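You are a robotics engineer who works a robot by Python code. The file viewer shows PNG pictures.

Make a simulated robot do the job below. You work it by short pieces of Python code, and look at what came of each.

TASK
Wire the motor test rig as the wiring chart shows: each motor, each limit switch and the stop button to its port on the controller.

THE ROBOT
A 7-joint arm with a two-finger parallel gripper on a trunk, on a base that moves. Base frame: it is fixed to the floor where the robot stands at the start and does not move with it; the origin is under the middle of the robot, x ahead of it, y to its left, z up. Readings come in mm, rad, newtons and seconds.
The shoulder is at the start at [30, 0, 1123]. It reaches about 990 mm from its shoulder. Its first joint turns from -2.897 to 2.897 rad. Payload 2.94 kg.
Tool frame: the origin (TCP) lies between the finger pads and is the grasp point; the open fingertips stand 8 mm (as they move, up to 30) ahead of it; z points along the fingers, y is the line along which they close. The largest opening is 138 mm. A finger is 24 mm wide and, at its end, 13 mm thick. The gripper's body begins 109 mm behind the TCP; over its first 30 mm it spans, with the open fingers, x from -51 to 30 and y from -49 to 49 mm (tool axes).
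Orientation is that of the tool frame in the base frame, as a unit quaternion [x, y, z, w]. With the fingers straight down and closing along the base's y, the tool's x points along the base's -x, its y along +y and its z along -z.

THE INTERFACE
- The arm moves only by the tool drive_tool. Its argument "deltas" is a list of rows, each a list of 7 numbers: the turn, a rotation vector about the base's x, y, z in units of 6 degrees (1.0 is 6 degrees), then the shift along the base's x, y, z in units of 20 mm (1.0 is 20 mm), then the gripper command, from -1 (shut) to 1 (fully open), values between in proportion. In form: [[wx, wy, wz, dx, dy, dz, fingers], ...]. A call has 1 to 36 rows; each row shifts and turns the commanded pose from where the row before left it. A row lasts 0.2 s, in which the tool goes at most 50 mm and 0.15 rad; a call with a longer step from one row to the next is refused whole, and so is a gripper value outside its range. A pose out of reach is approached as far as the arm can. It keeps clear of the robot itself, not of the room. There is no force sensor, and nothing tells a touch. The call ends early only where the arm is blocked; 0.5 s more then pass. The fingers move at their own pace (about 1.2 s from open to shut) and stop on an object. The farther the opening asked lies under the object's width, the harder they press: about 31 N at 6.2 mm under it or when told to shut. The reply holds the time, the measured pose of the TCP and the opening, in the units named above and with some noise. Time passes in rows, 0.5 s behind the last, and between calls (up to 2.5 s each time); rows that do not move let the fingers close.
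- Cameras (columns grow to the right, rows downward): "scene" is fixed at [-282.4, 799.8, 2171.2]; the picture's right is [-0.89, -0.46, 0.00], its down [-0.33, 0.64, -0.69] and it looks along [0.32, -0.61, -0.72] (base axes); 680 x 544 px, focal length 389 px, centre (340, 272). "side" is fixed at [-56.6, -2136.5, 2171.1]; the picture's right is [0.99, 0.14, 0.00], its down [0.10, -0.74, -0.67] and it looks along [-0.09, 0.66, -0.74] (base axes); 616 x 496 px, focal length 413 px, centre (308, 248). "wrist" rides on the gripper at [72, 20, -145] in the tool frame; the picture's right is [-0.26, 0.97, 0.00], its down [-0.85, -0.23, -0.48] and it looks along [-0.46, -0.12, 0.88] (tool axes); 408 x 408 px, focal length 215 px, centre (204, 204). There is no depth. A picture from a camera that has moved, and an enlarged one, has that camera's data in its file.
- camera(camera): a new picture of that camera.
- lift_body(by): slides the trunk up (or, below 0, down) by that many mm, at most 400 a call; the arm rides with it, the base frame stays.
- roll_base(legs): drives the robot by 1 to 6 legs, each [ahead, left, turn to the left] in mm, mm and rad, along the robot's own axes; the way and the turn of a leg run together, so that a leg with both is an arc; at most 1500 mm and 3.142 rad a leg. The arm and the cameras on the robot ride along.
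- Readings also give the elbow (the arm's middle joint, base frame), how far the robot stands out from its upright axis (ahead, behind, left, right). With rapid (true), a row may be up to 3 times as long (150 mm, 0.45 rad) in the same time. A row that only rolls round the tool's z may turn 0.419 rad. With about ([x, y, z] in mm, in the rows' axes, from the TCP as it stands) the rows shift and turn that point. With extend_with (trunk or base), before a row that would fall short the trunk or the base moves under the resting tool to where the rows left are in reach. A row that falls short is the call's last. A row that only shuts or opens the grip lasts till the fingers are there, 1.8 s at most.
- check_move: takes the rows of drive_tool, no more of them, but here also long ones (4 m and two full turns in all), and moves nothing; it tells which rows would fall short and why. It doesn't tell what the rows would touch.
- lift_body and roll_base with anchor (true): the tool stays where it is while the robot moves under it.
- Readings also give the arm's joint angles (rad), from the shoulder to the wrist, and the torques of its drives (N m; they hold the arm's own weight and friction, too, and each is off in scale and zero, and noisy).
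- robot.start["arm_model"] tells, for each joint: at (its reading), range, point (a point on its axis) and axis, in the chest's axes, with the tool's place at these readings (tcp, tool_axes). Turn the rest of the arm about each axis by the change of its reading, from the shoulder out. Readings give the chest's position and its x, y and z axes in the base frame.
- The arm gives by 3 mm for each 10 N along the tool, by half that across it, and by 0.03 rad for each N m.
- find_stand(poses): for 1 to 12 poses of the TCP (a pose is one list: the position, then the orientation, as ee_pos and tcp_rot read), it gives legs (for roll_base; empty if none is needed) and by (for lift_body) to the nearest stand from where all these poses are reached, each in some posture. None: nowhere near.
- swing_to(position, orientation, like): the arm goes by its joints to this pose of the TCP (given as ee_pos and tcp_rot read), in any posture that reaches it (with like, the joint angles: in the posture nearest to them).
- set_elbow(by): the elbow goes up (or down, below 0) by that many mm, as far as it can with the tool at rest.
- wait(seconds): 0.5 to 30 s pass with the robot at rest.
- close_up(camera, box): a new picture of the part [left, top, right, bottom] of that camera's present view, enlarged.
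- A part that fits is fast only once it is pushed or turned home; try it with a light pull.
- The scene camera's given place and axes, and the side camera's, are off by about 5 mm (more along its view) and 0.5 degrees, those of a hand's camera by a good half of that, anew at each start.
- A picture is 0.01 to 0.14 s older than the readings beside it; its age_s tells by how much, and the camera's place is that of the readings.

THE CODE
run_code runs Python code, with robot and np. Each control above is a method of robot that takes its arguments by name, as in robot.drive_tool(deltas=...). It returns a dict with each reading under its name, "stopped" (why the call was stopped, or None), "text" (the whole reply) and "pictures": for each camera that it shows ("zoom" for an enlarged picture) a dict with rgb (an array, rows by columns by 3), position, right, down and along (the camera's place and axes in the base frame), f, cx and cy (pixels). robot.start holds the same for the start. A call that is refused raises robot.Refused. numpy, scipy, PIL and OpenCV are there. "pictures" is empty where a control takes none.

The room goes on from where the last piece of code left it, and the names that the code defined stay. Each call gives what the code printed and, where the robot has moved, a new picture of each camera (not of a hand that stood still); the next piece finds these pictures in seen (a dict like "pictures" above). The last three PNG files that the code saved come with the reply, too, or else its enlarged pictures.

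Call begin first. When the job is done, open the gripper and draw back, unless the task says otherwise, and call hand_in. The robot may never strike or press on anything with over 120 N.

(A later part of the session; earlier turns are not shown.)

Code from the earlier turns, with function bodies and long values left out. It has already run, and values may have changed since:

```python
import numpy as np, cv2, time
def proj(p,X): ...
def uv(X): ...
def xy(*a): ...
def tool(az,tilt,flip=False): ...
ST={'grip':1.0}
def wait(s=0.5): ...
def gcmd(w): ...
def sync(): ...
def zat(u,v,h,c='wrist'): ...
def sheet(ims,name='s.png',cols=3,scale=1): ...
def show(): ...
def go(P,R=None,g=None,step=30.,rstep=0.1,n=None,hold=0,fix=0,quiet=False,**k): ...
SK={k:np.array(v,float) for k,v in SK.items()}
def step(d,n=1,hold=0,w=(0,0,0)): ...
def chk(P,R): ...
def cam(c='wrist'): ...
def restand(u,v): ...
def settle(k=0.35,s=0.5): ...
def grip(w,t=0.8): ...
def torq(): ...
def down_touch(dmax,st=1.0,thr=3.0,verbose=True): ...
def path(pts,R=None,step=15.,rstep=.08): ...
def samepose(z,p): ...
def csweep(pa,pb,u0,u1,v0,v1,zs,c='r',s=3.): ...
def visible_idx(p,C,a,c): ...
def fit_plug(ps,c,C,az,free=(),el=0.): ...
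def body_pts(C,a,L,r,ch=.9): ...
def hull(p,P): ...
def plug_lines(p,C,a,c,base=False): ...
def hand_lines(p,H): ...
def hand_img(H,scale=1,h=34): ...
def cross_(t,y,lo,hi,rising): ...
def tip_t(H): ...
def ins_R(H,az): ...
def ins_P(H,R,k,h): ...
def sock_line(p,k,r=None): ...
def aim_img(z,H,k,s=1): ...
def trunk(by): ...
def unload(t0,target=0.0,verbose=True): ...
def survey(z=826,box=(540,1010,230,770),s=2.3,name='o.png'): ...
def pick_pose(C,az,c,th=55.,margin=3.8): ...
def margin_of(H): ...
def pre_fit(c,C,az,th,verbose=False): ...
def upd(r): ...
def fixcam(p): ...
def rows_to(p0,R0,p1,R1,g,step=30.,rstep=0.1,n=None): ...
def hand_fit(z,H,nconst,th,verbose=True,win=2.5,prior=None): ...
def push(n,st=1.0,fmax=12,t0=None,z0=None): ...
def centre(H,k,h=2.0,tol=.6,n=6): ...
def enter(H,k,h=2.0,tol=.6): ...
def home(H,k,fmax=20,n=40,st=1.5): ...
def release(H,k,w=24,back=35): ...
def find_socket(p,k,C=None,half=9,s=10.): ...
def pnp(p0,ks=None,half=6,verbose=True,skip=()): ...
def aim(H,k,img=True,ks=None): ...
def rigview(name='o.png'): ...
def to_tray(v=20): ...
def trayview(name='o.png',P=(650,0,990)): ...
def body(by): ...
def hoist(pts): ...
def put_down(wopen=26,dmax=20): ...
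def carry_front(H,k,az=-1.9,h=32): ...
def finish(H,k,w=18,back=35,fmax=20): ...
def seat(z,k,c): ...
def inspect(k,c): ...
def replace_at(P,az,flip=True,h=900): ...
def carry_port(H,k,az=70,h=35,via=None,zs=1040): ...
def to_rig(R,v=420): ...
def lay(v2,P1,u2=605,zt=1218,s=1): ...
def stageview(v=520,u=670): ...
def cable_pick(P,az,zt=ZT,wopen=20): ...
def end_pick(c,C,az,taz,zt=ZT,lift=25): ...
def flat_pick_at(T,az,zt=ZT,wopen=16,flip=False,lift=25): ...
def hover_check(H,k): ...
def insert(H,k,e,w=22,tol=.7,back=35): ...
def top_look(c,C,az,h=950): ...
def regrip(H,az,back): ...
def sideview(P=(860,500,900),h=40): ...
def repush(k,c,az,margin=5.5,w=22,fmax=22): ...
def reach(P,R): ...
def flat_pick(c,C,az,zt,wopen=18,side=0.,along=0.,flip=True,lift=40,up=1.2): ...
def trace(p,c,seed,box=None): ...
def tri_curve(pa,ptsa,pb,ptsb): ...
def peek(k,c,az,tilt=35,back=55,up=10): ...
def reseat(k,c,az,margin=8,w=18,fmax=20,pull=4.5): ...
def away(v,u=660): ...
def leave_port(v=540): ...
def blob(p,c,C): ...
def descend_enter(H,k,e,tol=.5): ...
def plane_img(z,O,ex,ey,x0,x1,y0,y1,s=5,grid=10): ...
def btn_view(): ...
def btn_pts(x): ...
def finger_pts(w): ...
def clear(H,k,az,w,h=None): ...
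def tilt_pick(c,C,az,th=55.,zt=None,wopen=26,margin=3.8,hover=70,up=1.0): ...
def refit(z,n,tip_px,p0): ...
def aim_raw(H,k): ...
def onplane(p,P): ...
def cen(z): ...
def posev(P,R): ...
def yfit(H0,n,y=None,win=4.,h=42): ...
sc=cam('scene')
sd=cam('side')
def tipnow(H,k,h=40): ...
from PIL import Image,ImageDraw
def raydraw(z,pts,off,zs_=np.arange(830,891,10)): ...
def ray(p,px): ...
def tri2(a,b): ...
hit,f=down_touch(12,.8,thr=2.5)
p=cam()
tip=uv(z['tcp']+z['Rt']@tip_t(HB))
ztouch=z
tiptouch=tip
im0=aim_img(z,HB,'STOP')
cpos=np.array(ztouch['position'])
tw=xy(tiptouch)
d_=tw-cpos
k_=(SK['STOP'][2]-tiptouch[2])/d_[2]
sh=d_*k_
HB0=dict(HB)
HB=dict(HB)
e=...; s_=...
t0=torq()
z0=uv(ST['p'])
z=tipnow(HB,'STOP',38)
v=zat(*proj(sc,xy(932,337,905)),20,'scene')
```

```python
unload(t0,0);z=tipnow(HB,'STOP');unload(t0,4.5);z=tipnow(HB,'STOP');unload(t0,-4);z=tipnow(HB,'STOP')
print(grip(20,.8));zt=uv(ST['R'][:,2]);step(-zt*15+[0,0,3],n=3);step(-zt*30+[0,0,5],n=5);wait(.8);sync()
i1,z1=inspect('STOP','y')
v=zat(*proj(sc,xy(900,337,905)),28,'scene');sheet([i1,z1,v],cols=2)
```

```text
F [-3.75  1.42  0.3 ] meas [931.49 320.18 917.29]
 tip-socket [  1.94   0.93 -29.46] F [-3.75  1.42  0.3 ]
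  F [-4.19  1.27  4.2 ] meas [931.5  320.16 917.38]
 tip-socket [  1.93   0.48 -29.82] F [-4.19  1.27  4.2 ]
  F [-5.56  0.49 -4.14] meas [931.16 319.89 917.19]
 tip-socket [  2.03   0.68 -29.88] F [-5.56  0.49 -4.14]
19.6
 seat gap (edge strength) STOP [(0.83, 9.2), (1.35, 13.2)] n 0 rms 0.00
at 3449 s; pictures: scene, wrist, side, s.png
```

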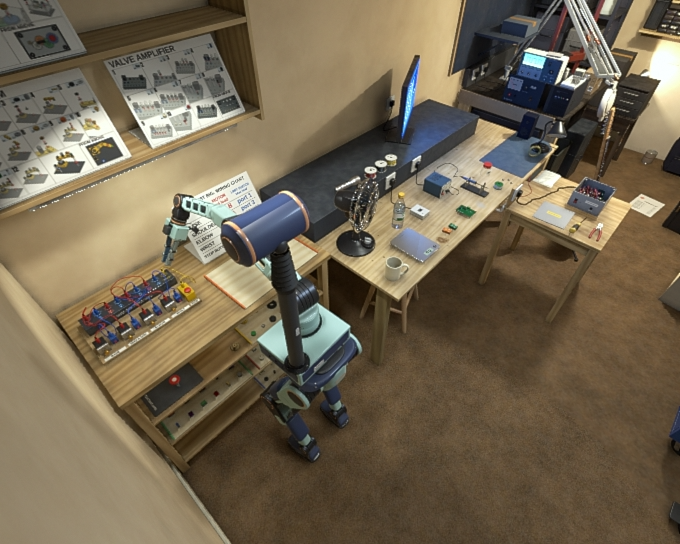

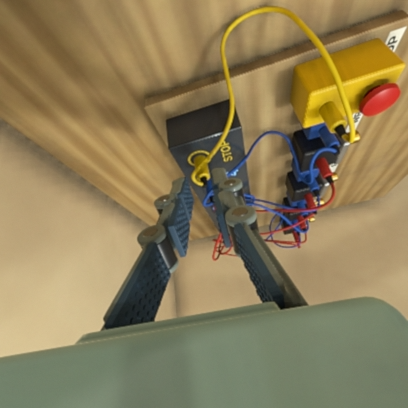

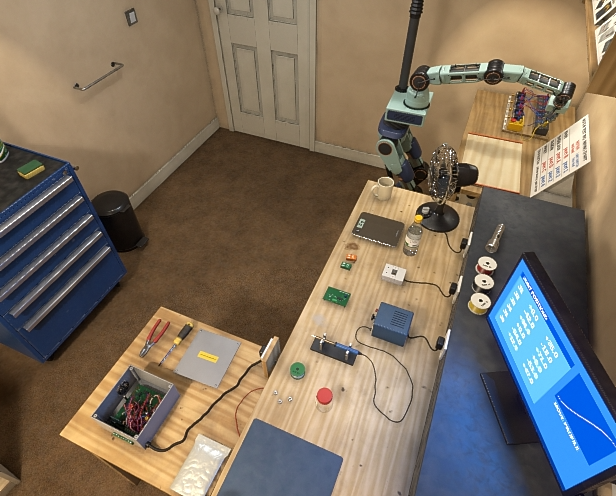

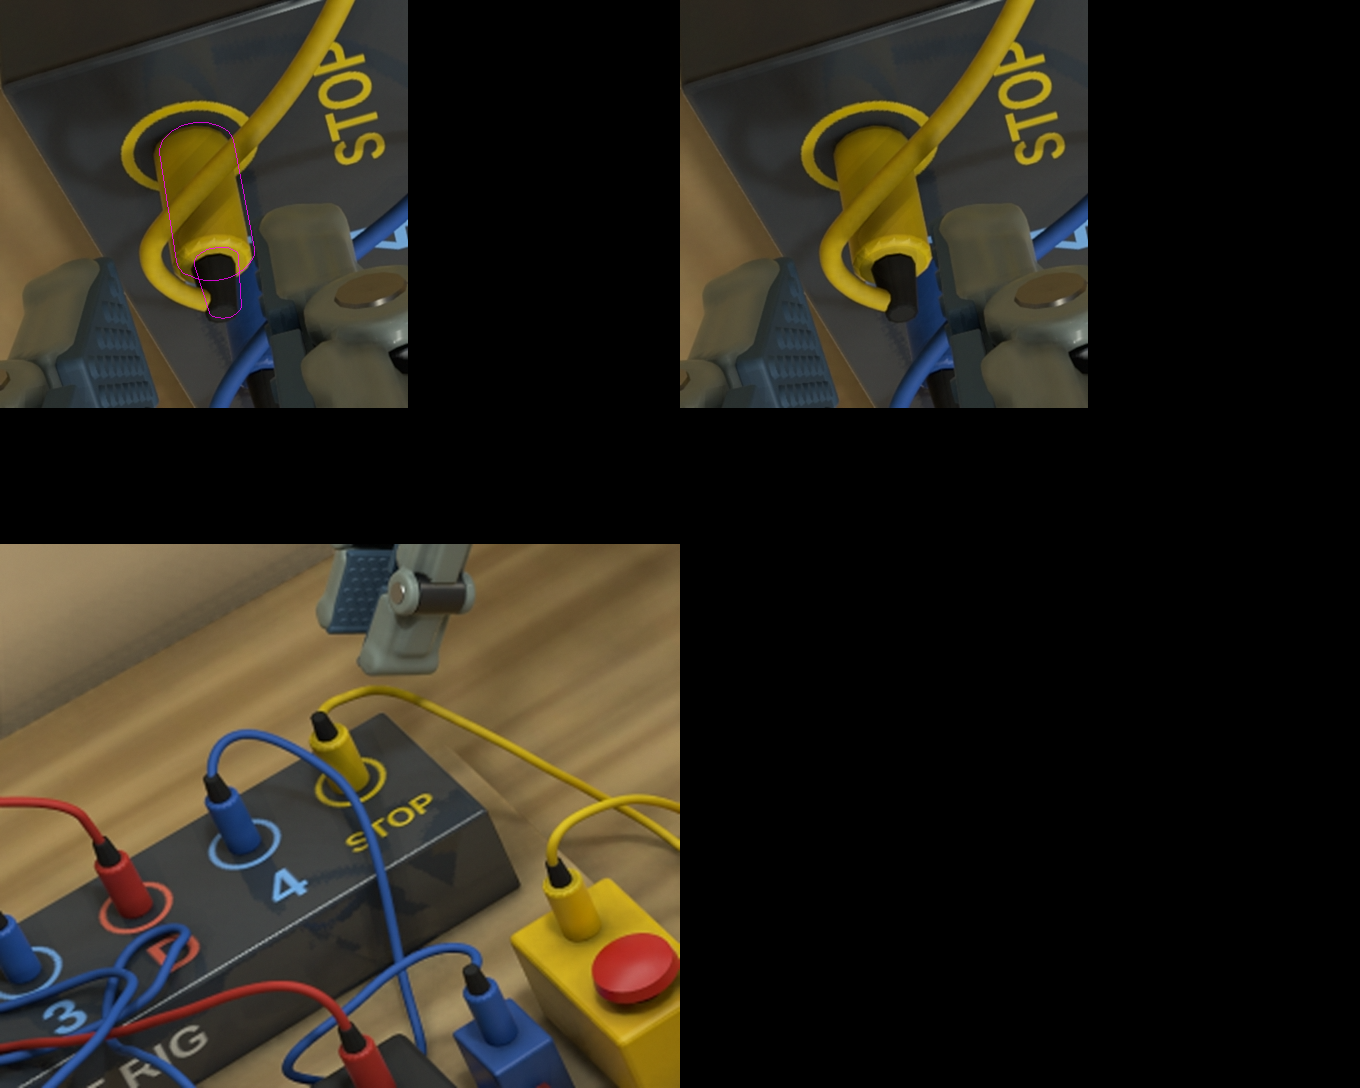

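```python
step((-10,-15,45),n=5);wait(.5);sync()
go((800,270,1050),step=15,quiet=True)
go((720,330,1070),tool(0,0),step=15,rstep=.08,quiet=True);grip(138,.6);wait(.5);show()
restand(195,400)
go((770,510,1060),tool(0,0),step=20,quiet=True);settle(s=.8);show()
rigview()
a=zat(*proj(sc,xy(860,500,890)),62,'scene');b=zat(*proj(sd,xy(860,500,890)),42,'side');sheet([a,b],cols=2)
```

```text
t 3460.2 uv [ 719.19  329.69 1068.9 ] tilt 0.5 az -128.2 w 138.1 q [-0.41  0.46 -0.09  1.48  0.04  1.21  0.32] elb [ 398.41  227.9  1434.  ] chest [ 193.38  152.35 1124.6 ]
stand drift [0. 0. 0.]
t 3465.1 uv [ 719.65  586.08 1070.8 ] tilt 0.5 az -128.2 w 138.1 q [-0.41  0.46 -0.09  1.48  0.04  1.21  0.32] elb [ 397.72  480.93 1434.1 ] chest [ 194.56  407.89 1124.4 ]
t 3467.3 uv [ 767.89  509.02 1060.5 ] tilt 0.2 az -38.3 w 138.1 q [-0.26  0.53 -0.11  1.39  0.06  1.22  0.14] elb [ 427.83  456.59 1420.4 ] chest [ 194.56  407.89 1124.4 ]
at 3467 s; pictures: scene, wrist, side, o.png, s.png
```

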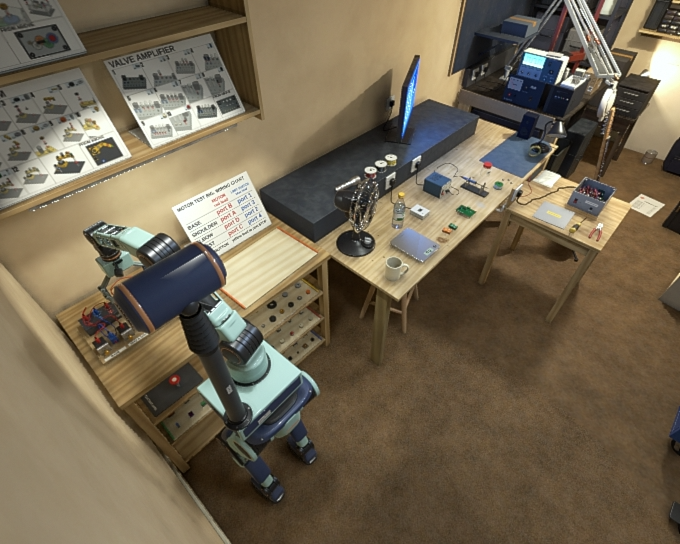

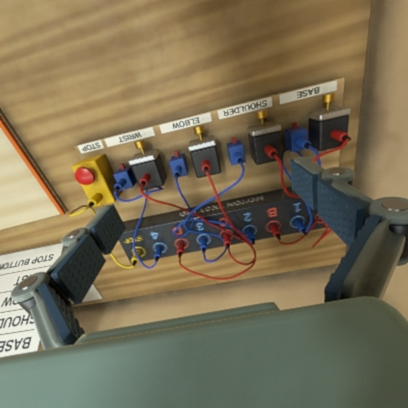

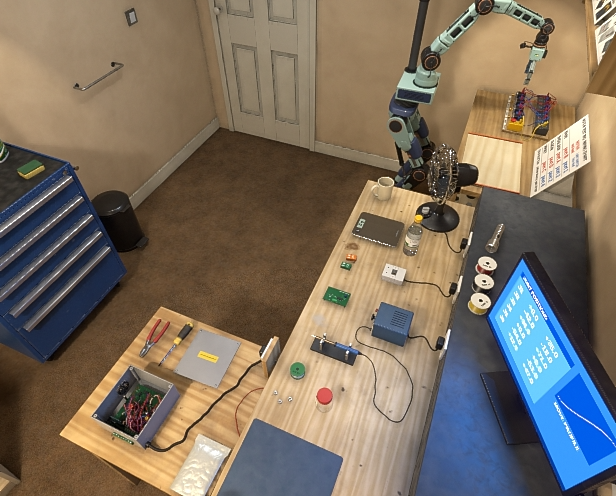

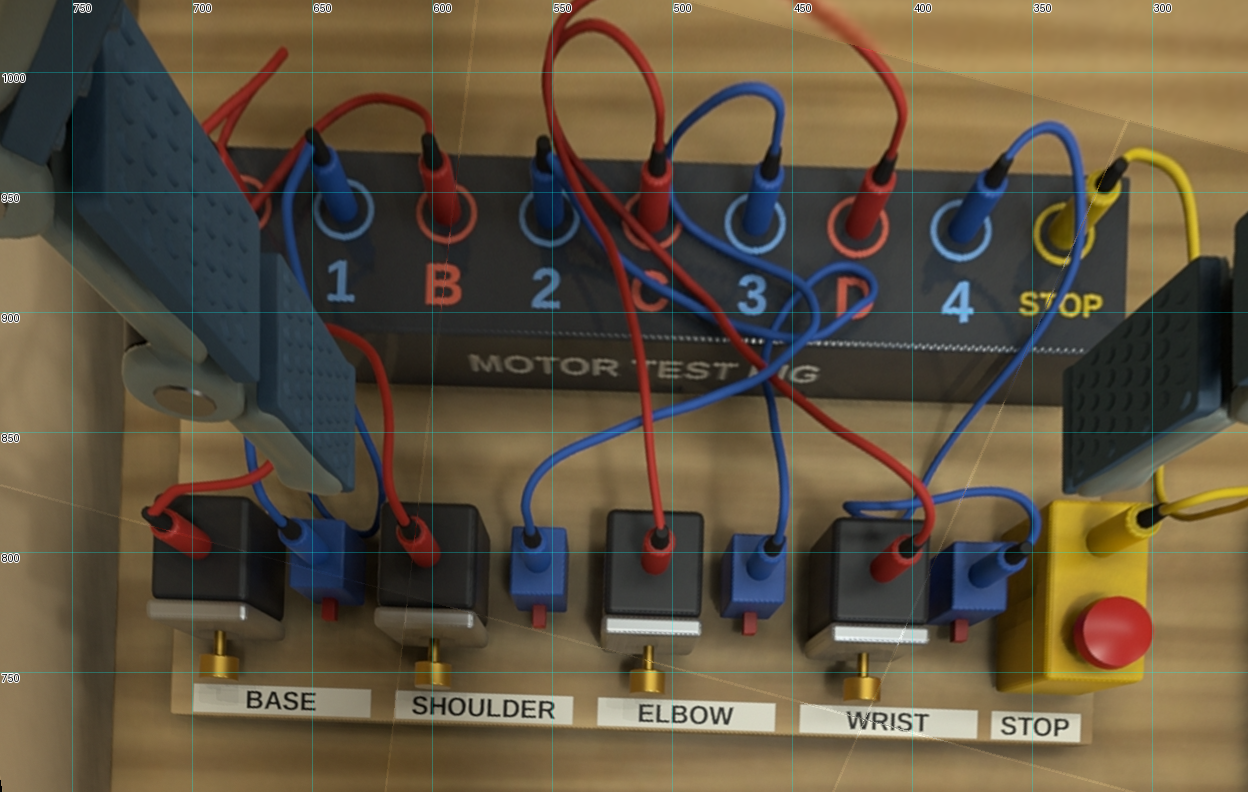

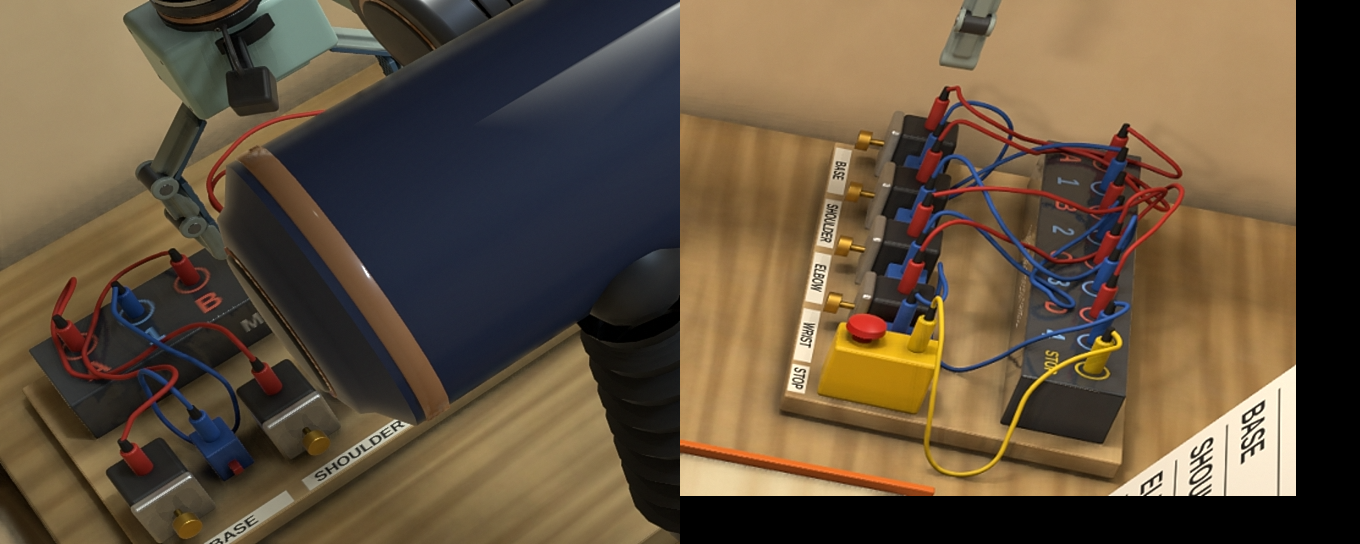

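```python
go((700,420,1070),tool(0,0),step=20,quiet=True)
restand(80,400);trunk(-90);wait(.5);sync()
R=tool(0,60);print(chk((670,420,990),R)['text']);print(chk((680,400,915),R)['text'])
go((670,400,990),R,g=gcmd(138),step=15,rstep=.08,quiet=True);go((680,390,912),step=10,quiet=True);settle(s=.8);show()
p=cam();print(uv(p['position']))
def graze(ks,h=12,cols=3,name='s.png'):
    p=cam();ims=[]
    for k in ks:
        px=proj(p,xy(SK[k]+[0,0,6]))
        if not(17<px[0]<391 and 17<px[1]<391): print(k,'out of view');continue
        z=zat(px[0],px[1],17);im=Image.fromarray(z['rgb']).convert('RGB')
        # upright the picture
        a=np.array(proj(z,xy(SK[k]+[0,0,10])))-np.array(proj(z,xy(SK[k])));ang=np.degrees(np.arctan2(a[0],-a[1]))
        im=im.rotate(ang,resample=Image.BICUBIC);d=ImageDraw.Draw(im);d.text((5,5),k,fill=(255,255,255));ims.append(im)
    sheet(ims,name,cols)
graze(['stop','lW','mW','STOP','4','D'])
```

```text
stand drift [0. 0. 0.]
t 3473.1 uv [ 583.54  411.18 1069.2 ] tilt 0.2 az -38.2 w 138.1 q [-0.14  0.32 -0.15  1.68  0.05  1.14 -0.02] elb [ 249.78  415.18 1457.4 ] chest [  76.37  398.13 1125.2 ]
every row is in reach
every row is in reach
t 3482.7 uv [679.69 390.82 910.58] tilt 59.5 az -0.0 w 138.1 q [ 0.07  0.39  0.03  2.35 -0.04 -0.64  0.  ] elb [ 274.33  387.03 1357.7 ] chest [  74.28  397.42 1034.9 ]
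[516.85 411.3  923.43]
at 3483 s; pictures: scene, wrist, side, s.png
```

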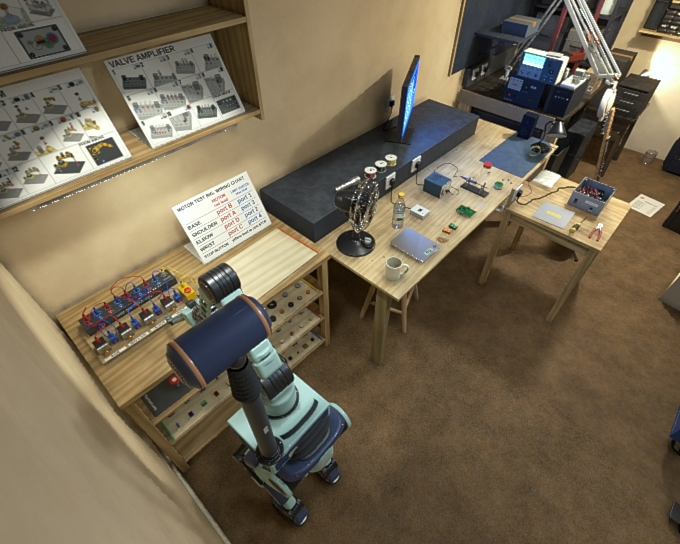

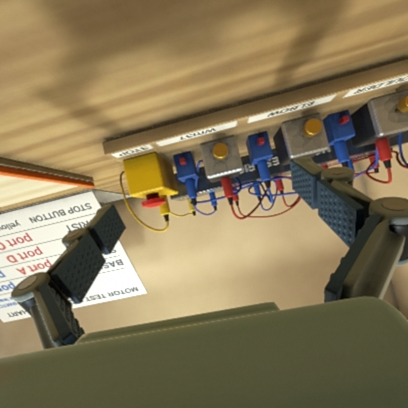

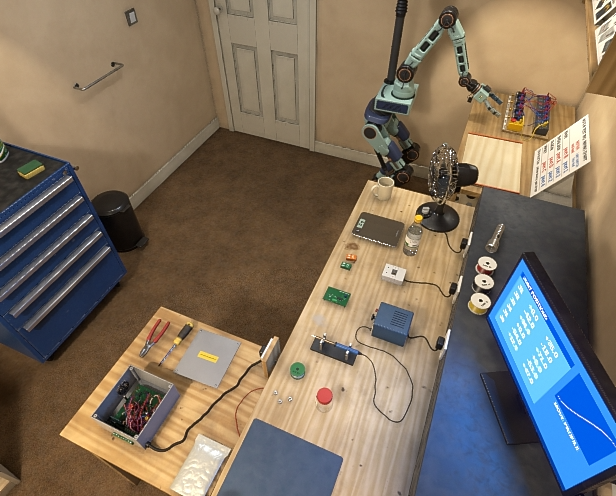

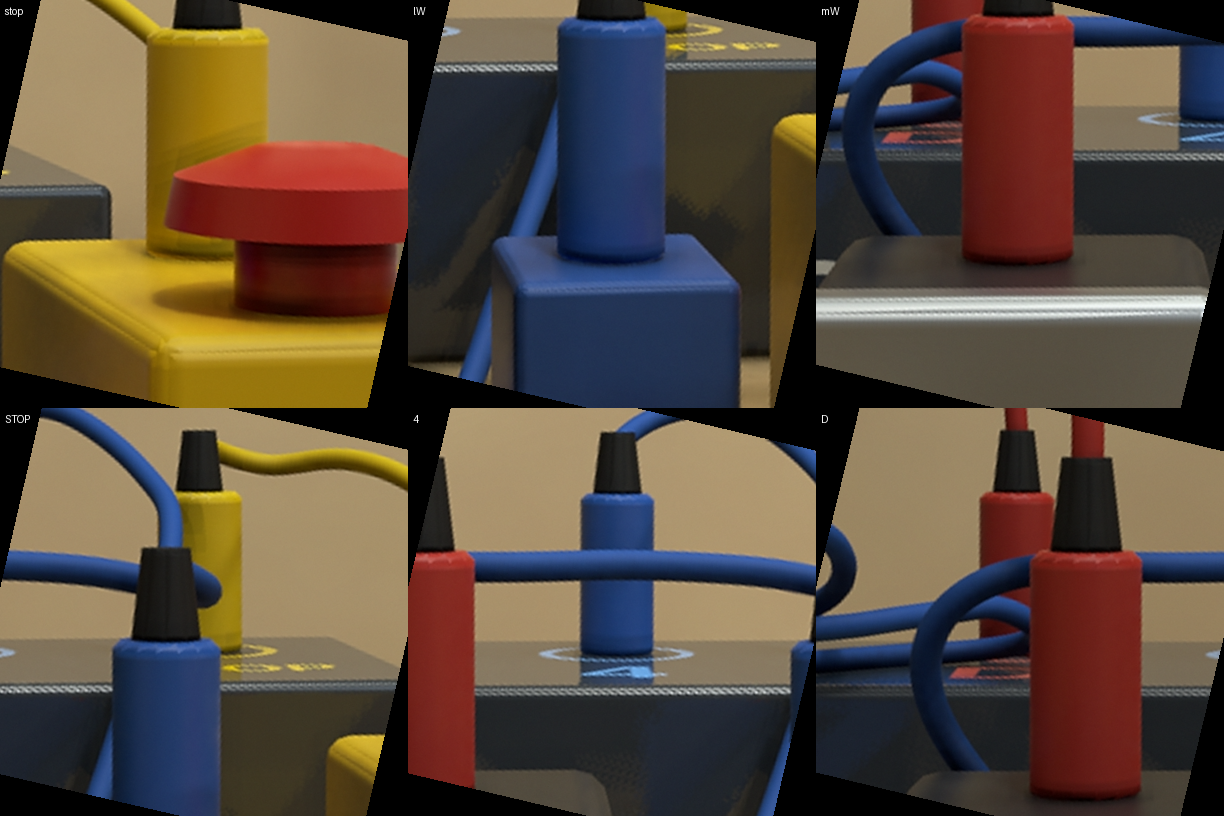

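```python
go((675,470,912),step=12,quiet=True);settle(s=.8)
graze(['lE','mE','STOP','D','3','C','4','stop','lS'],name='a.png')
go((675,590,912),step=12,quiet=True);settle(s=.8)
graze(['lS','mS','lB','mB','2','B','1','A','C'],name='b.png')
```

```text
at 3488 s; pictures: scene, wrist, side, a.png, b.png
```

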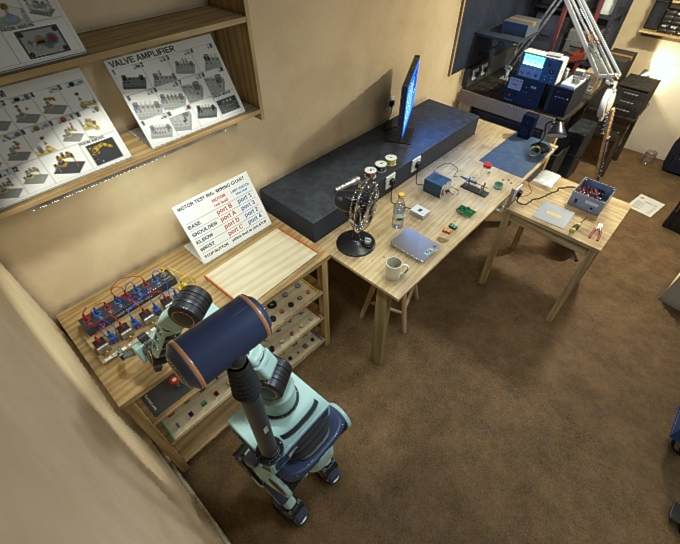

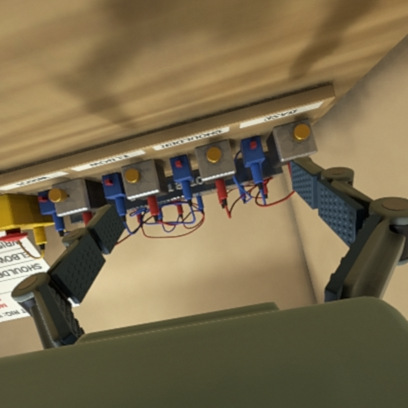

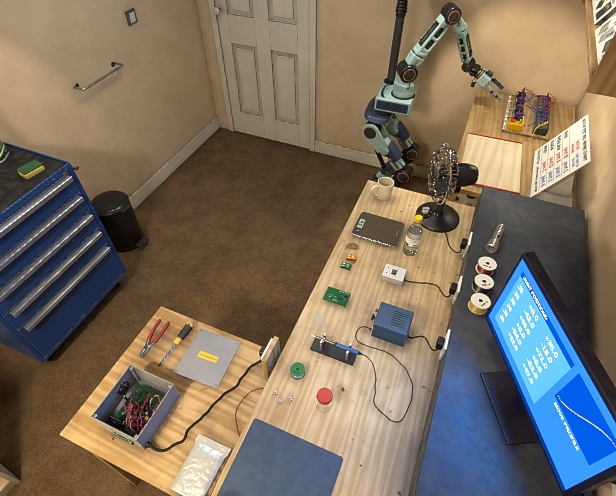

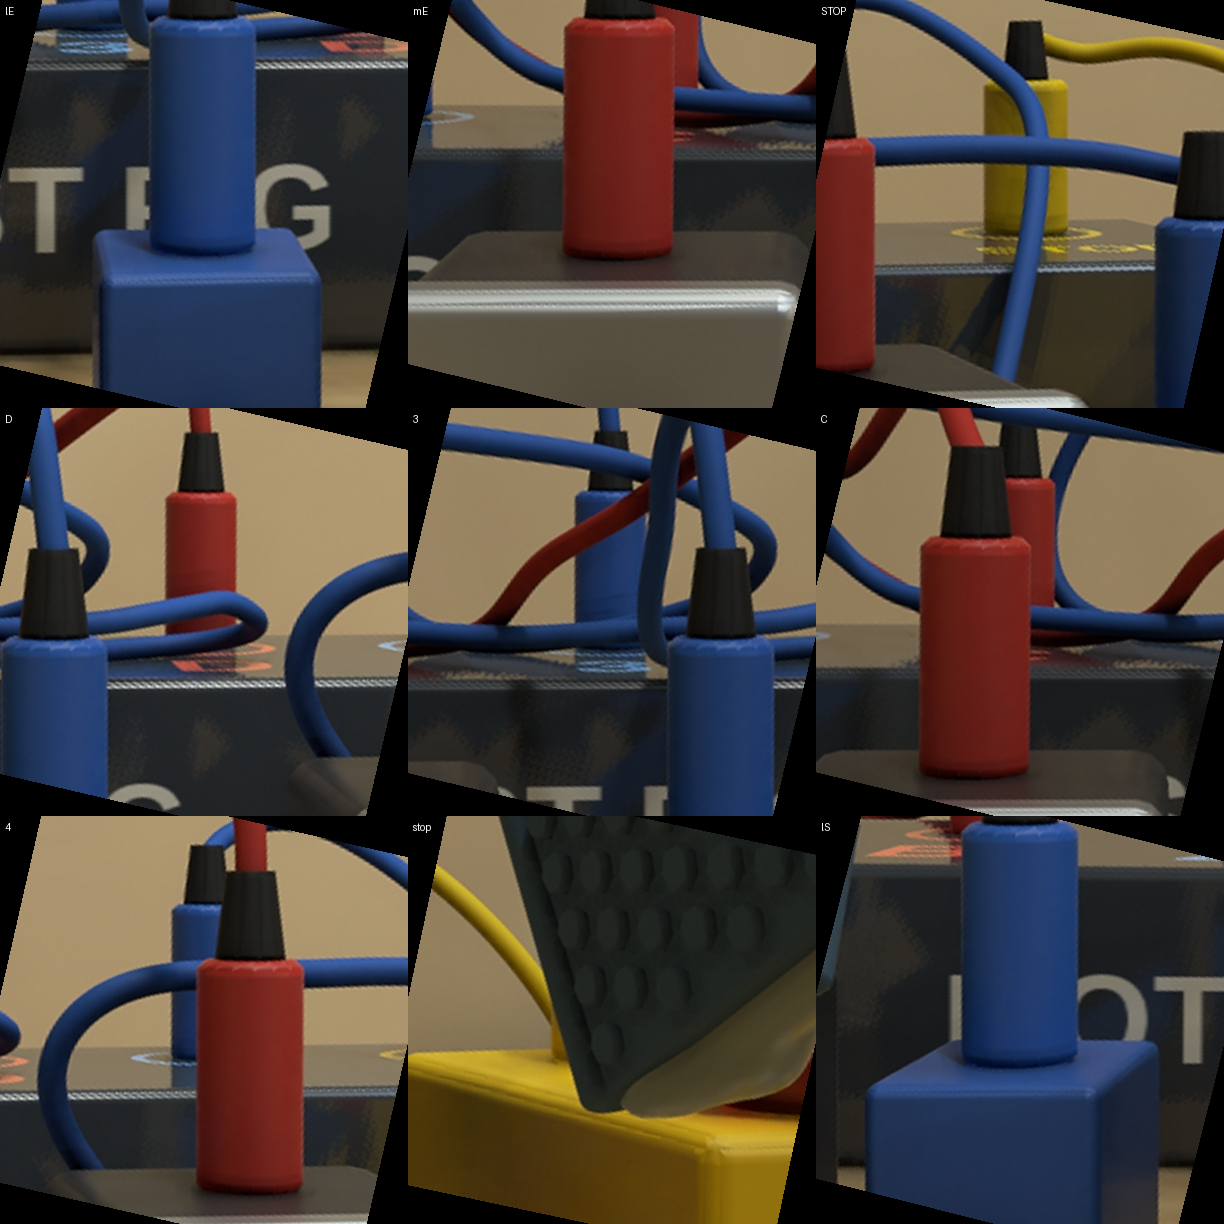

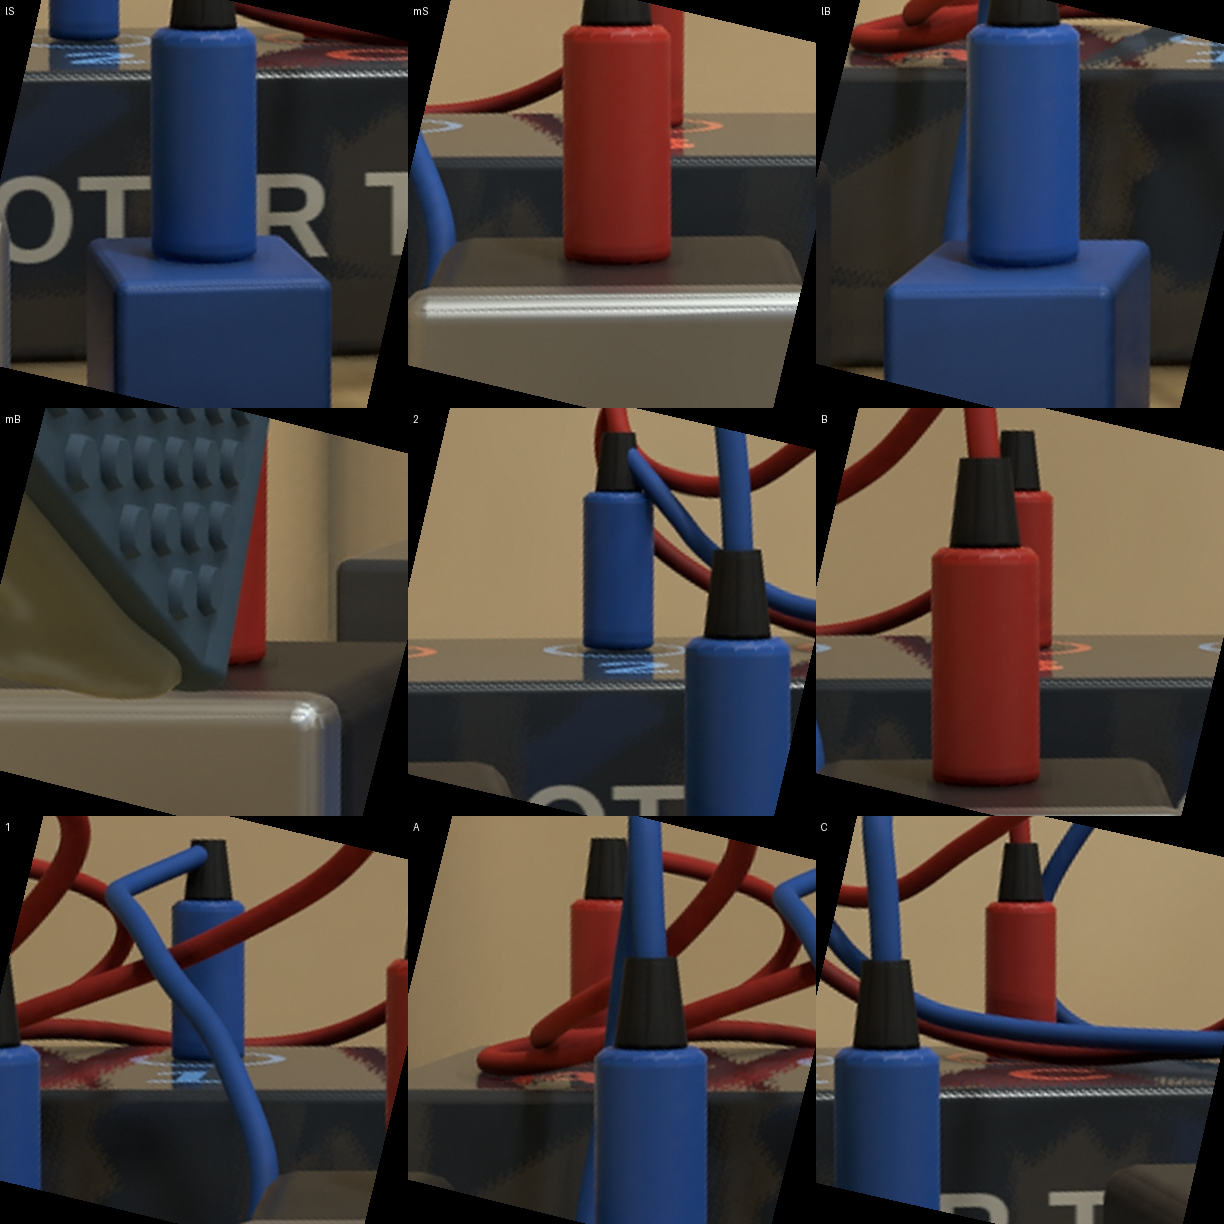

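```python
go((660,560,1000),step=15,quiet=True)
go((790,600,1075),tool(0,0),step=15,rstep=.08,quiet=True);settle(s=.8)
survey(890,(720,1040,470,760),3.4,'o.png')
go((640,420,1100),step=20,quiet=True)
go((500,400,1120),step=20,quiet=True);wait(.5)
restand(20,250);wait(2.)
a=zat(*proj(sc,xy(860,500,890)),70,'scene');c=zat(*proj(sc,xy(980,-30,960)),62,'scene');b=zat(*proj(sd,xy(860,500,890)),42,'side');sheet([a,c,b],cols=2)
```

```text
stand drift [0. 0. 0.]
t 3503.5 uv [ 428.18  244.63 1109.23] tilt 9.5 az -0.4 w 138.1 q [ 1.47  0.68  2.08  1.87  2.45 -1.51 -2.45] elb [ 102.95   40.66 1323.7 ] chest [  18.96  248.29 1034.4 ]
at 3506 s; pictures: scene, wrist, side, o.png, s.png
```

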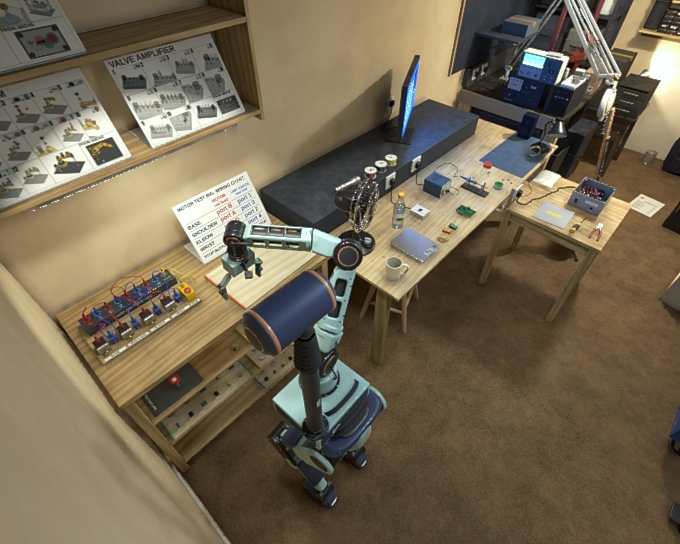

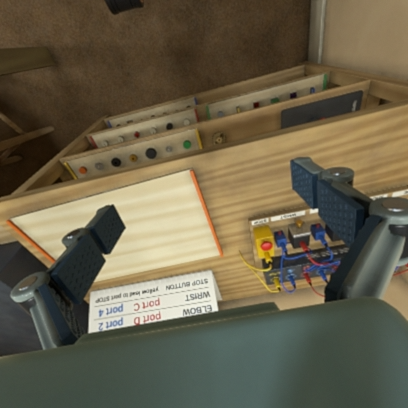

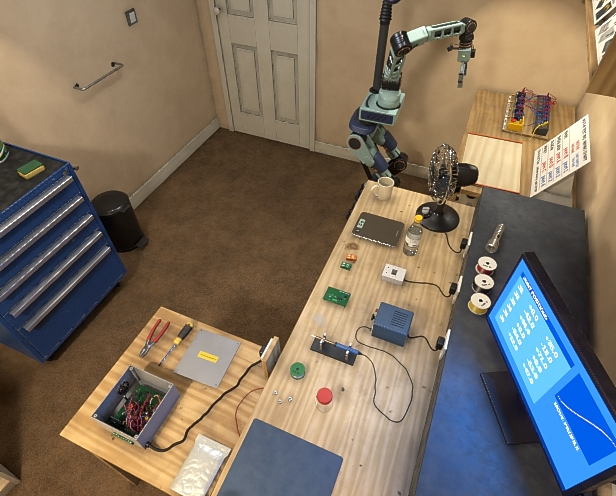

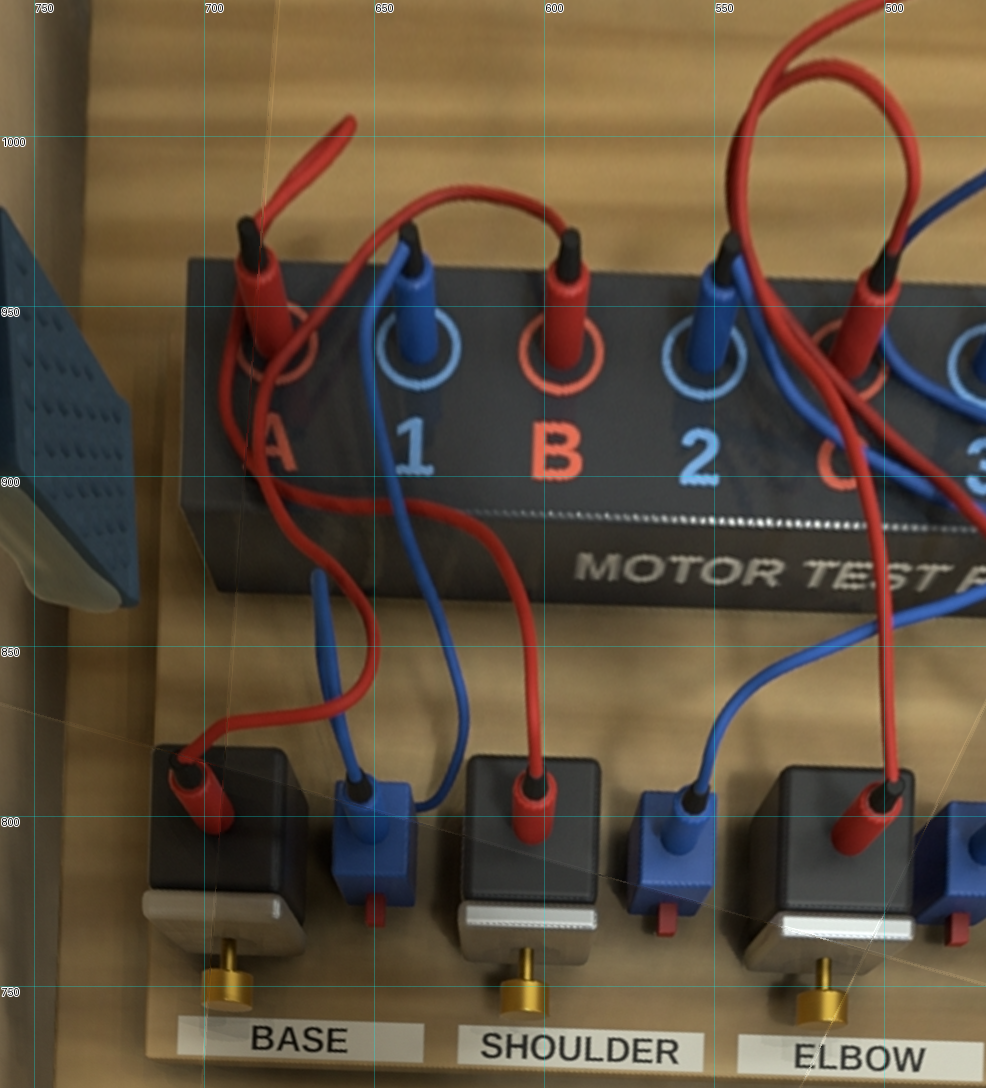

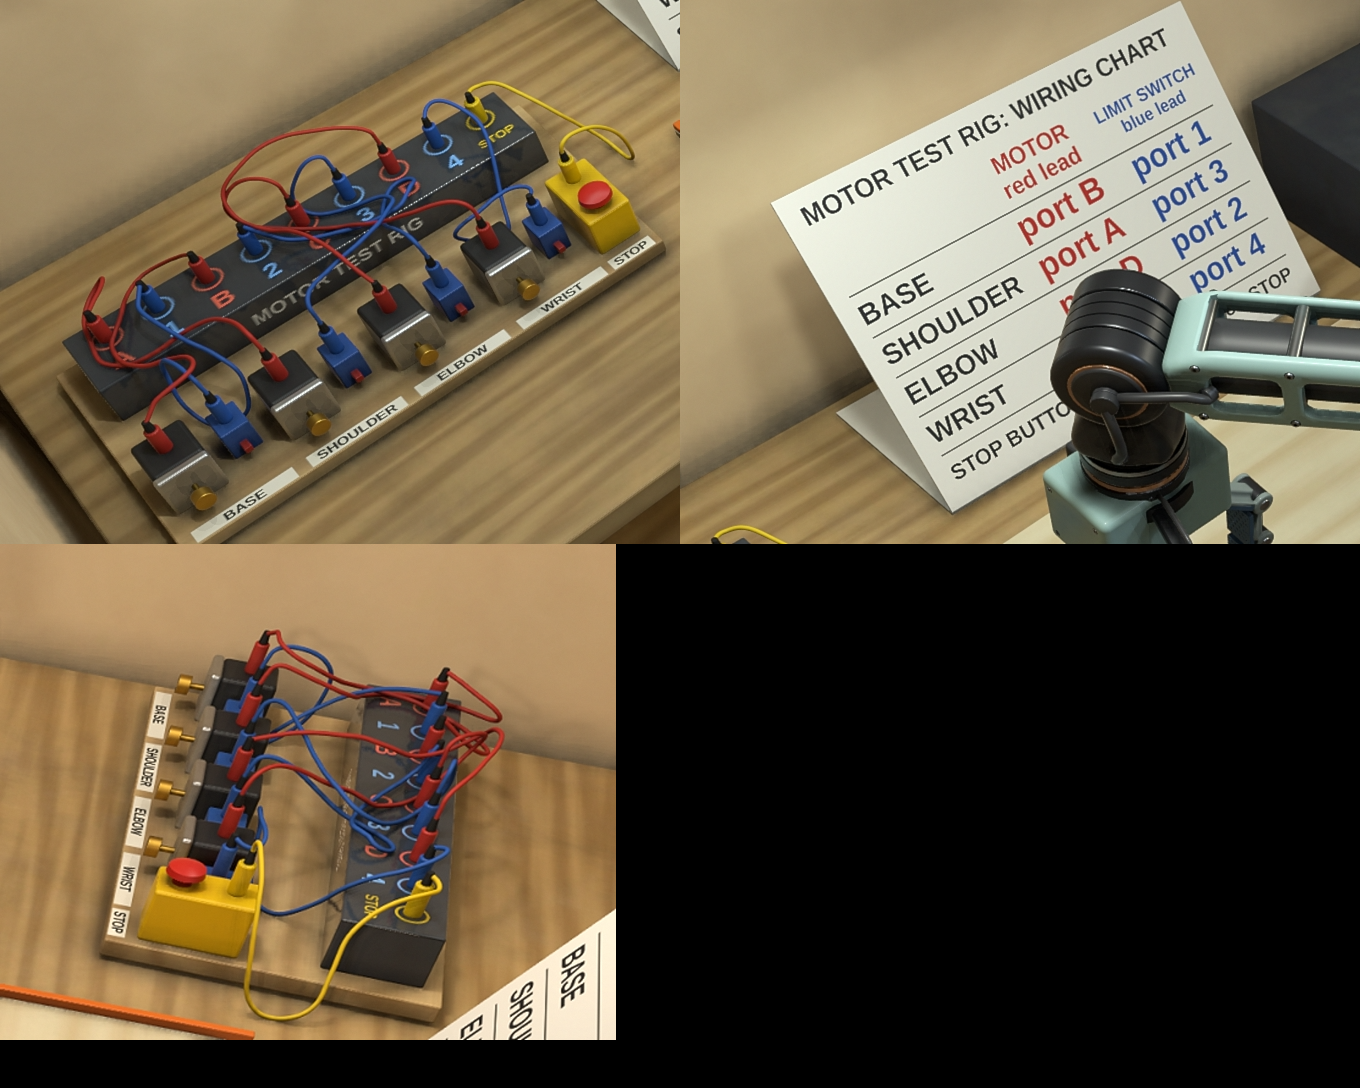

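```python
r=wait(1.);print(r['text'][:900])
import cv2
outs=[]
for c in ('scene','side'):
    a=np.array(robot.start['pictures'][c]['rgb']);b=np.array(cam(c)['rgb'])
    d=cv2.GaussianBlur(cv2.absdiff(a,b).max(2),(3,3),0);m=b.copy();m[d>35]=(255,0,255)
    outs+= [Image.fromarray(a),Image.fromarray(m)]
sheet(outs,cols=2)
```

```text
t: 3506.5
ee_pos: [473.1, 138.0, 1109.2]
tcp_rot: [0.121, 0.989, -0.01, 0.082]
gripper_width: 138.1
joint angles: [1.471, 0.679, 2.079, 1.866, 2.454, -1.508, -2.452]
joint torques: [0.14, -6.07, 5.07, -6.82, -0.08, 0.28, 0.01]
elbow: [109.6, 15.5, 1323.7]
trunk travel left (down, up): [-255.0, 198.0]
robot x, y, heading: [77.8, 241.0, -0.229]
stands out: [439.0, 283.0, 283.0, 285.0]
chest position: [76.4, 237.0, 1034.4]
chest axes: [[0.9734, -0.2292, 0.0], [0.2292, 0.9734, 0.0], [0.0, 0.0, 1.0]]
at 3507 s; pictures: scene, wrist, side, s.png
```

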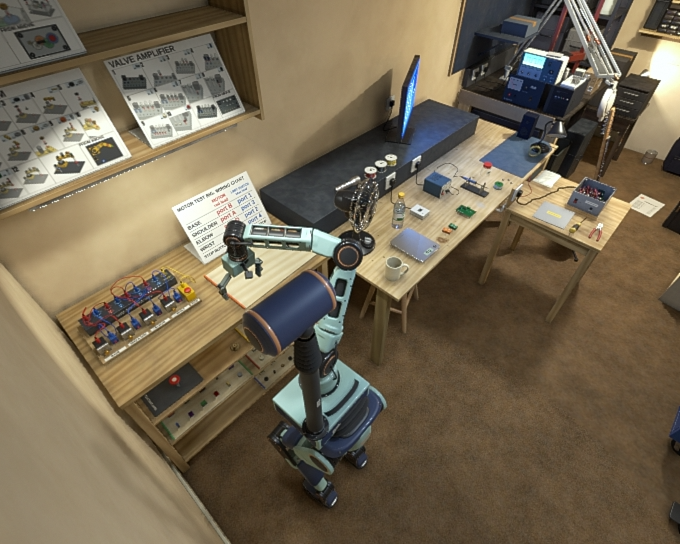

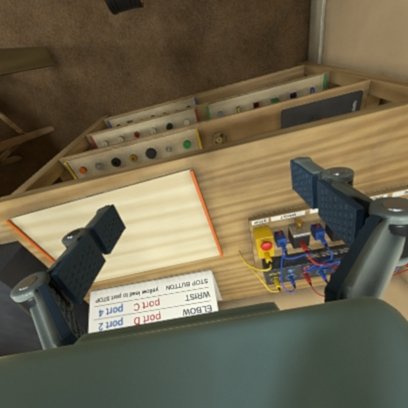

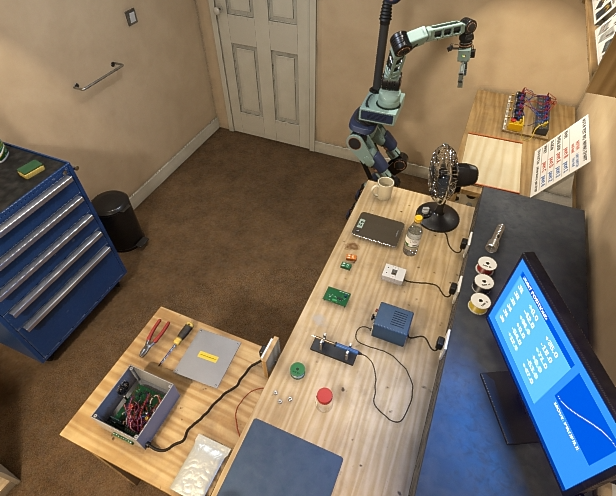

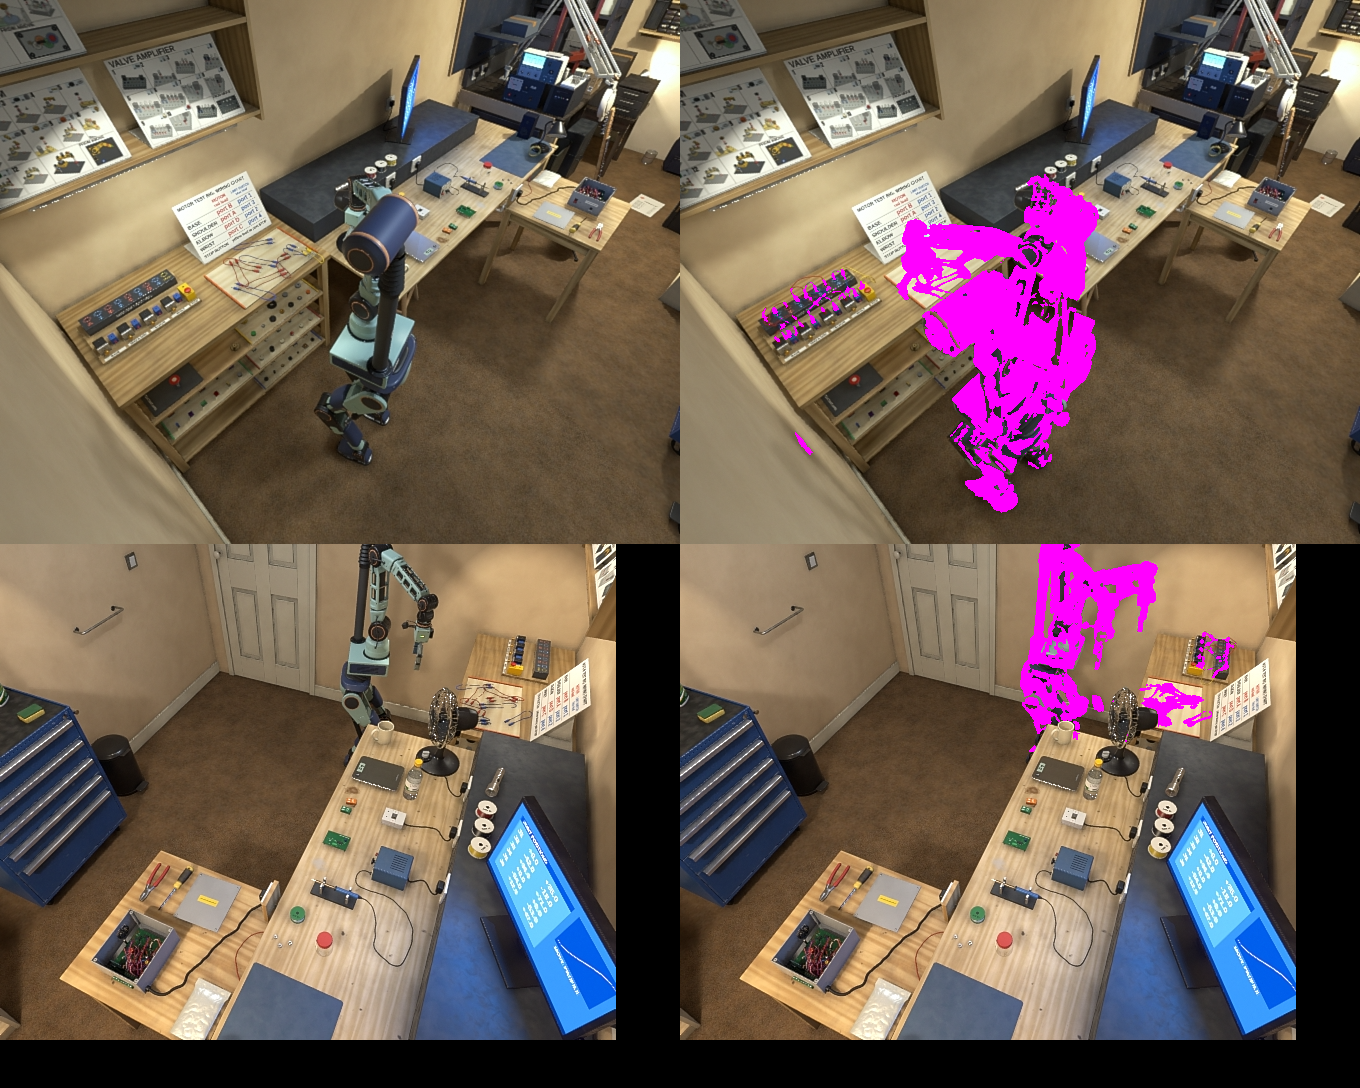

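Request:
hand_in()

```text
Handed in.
```

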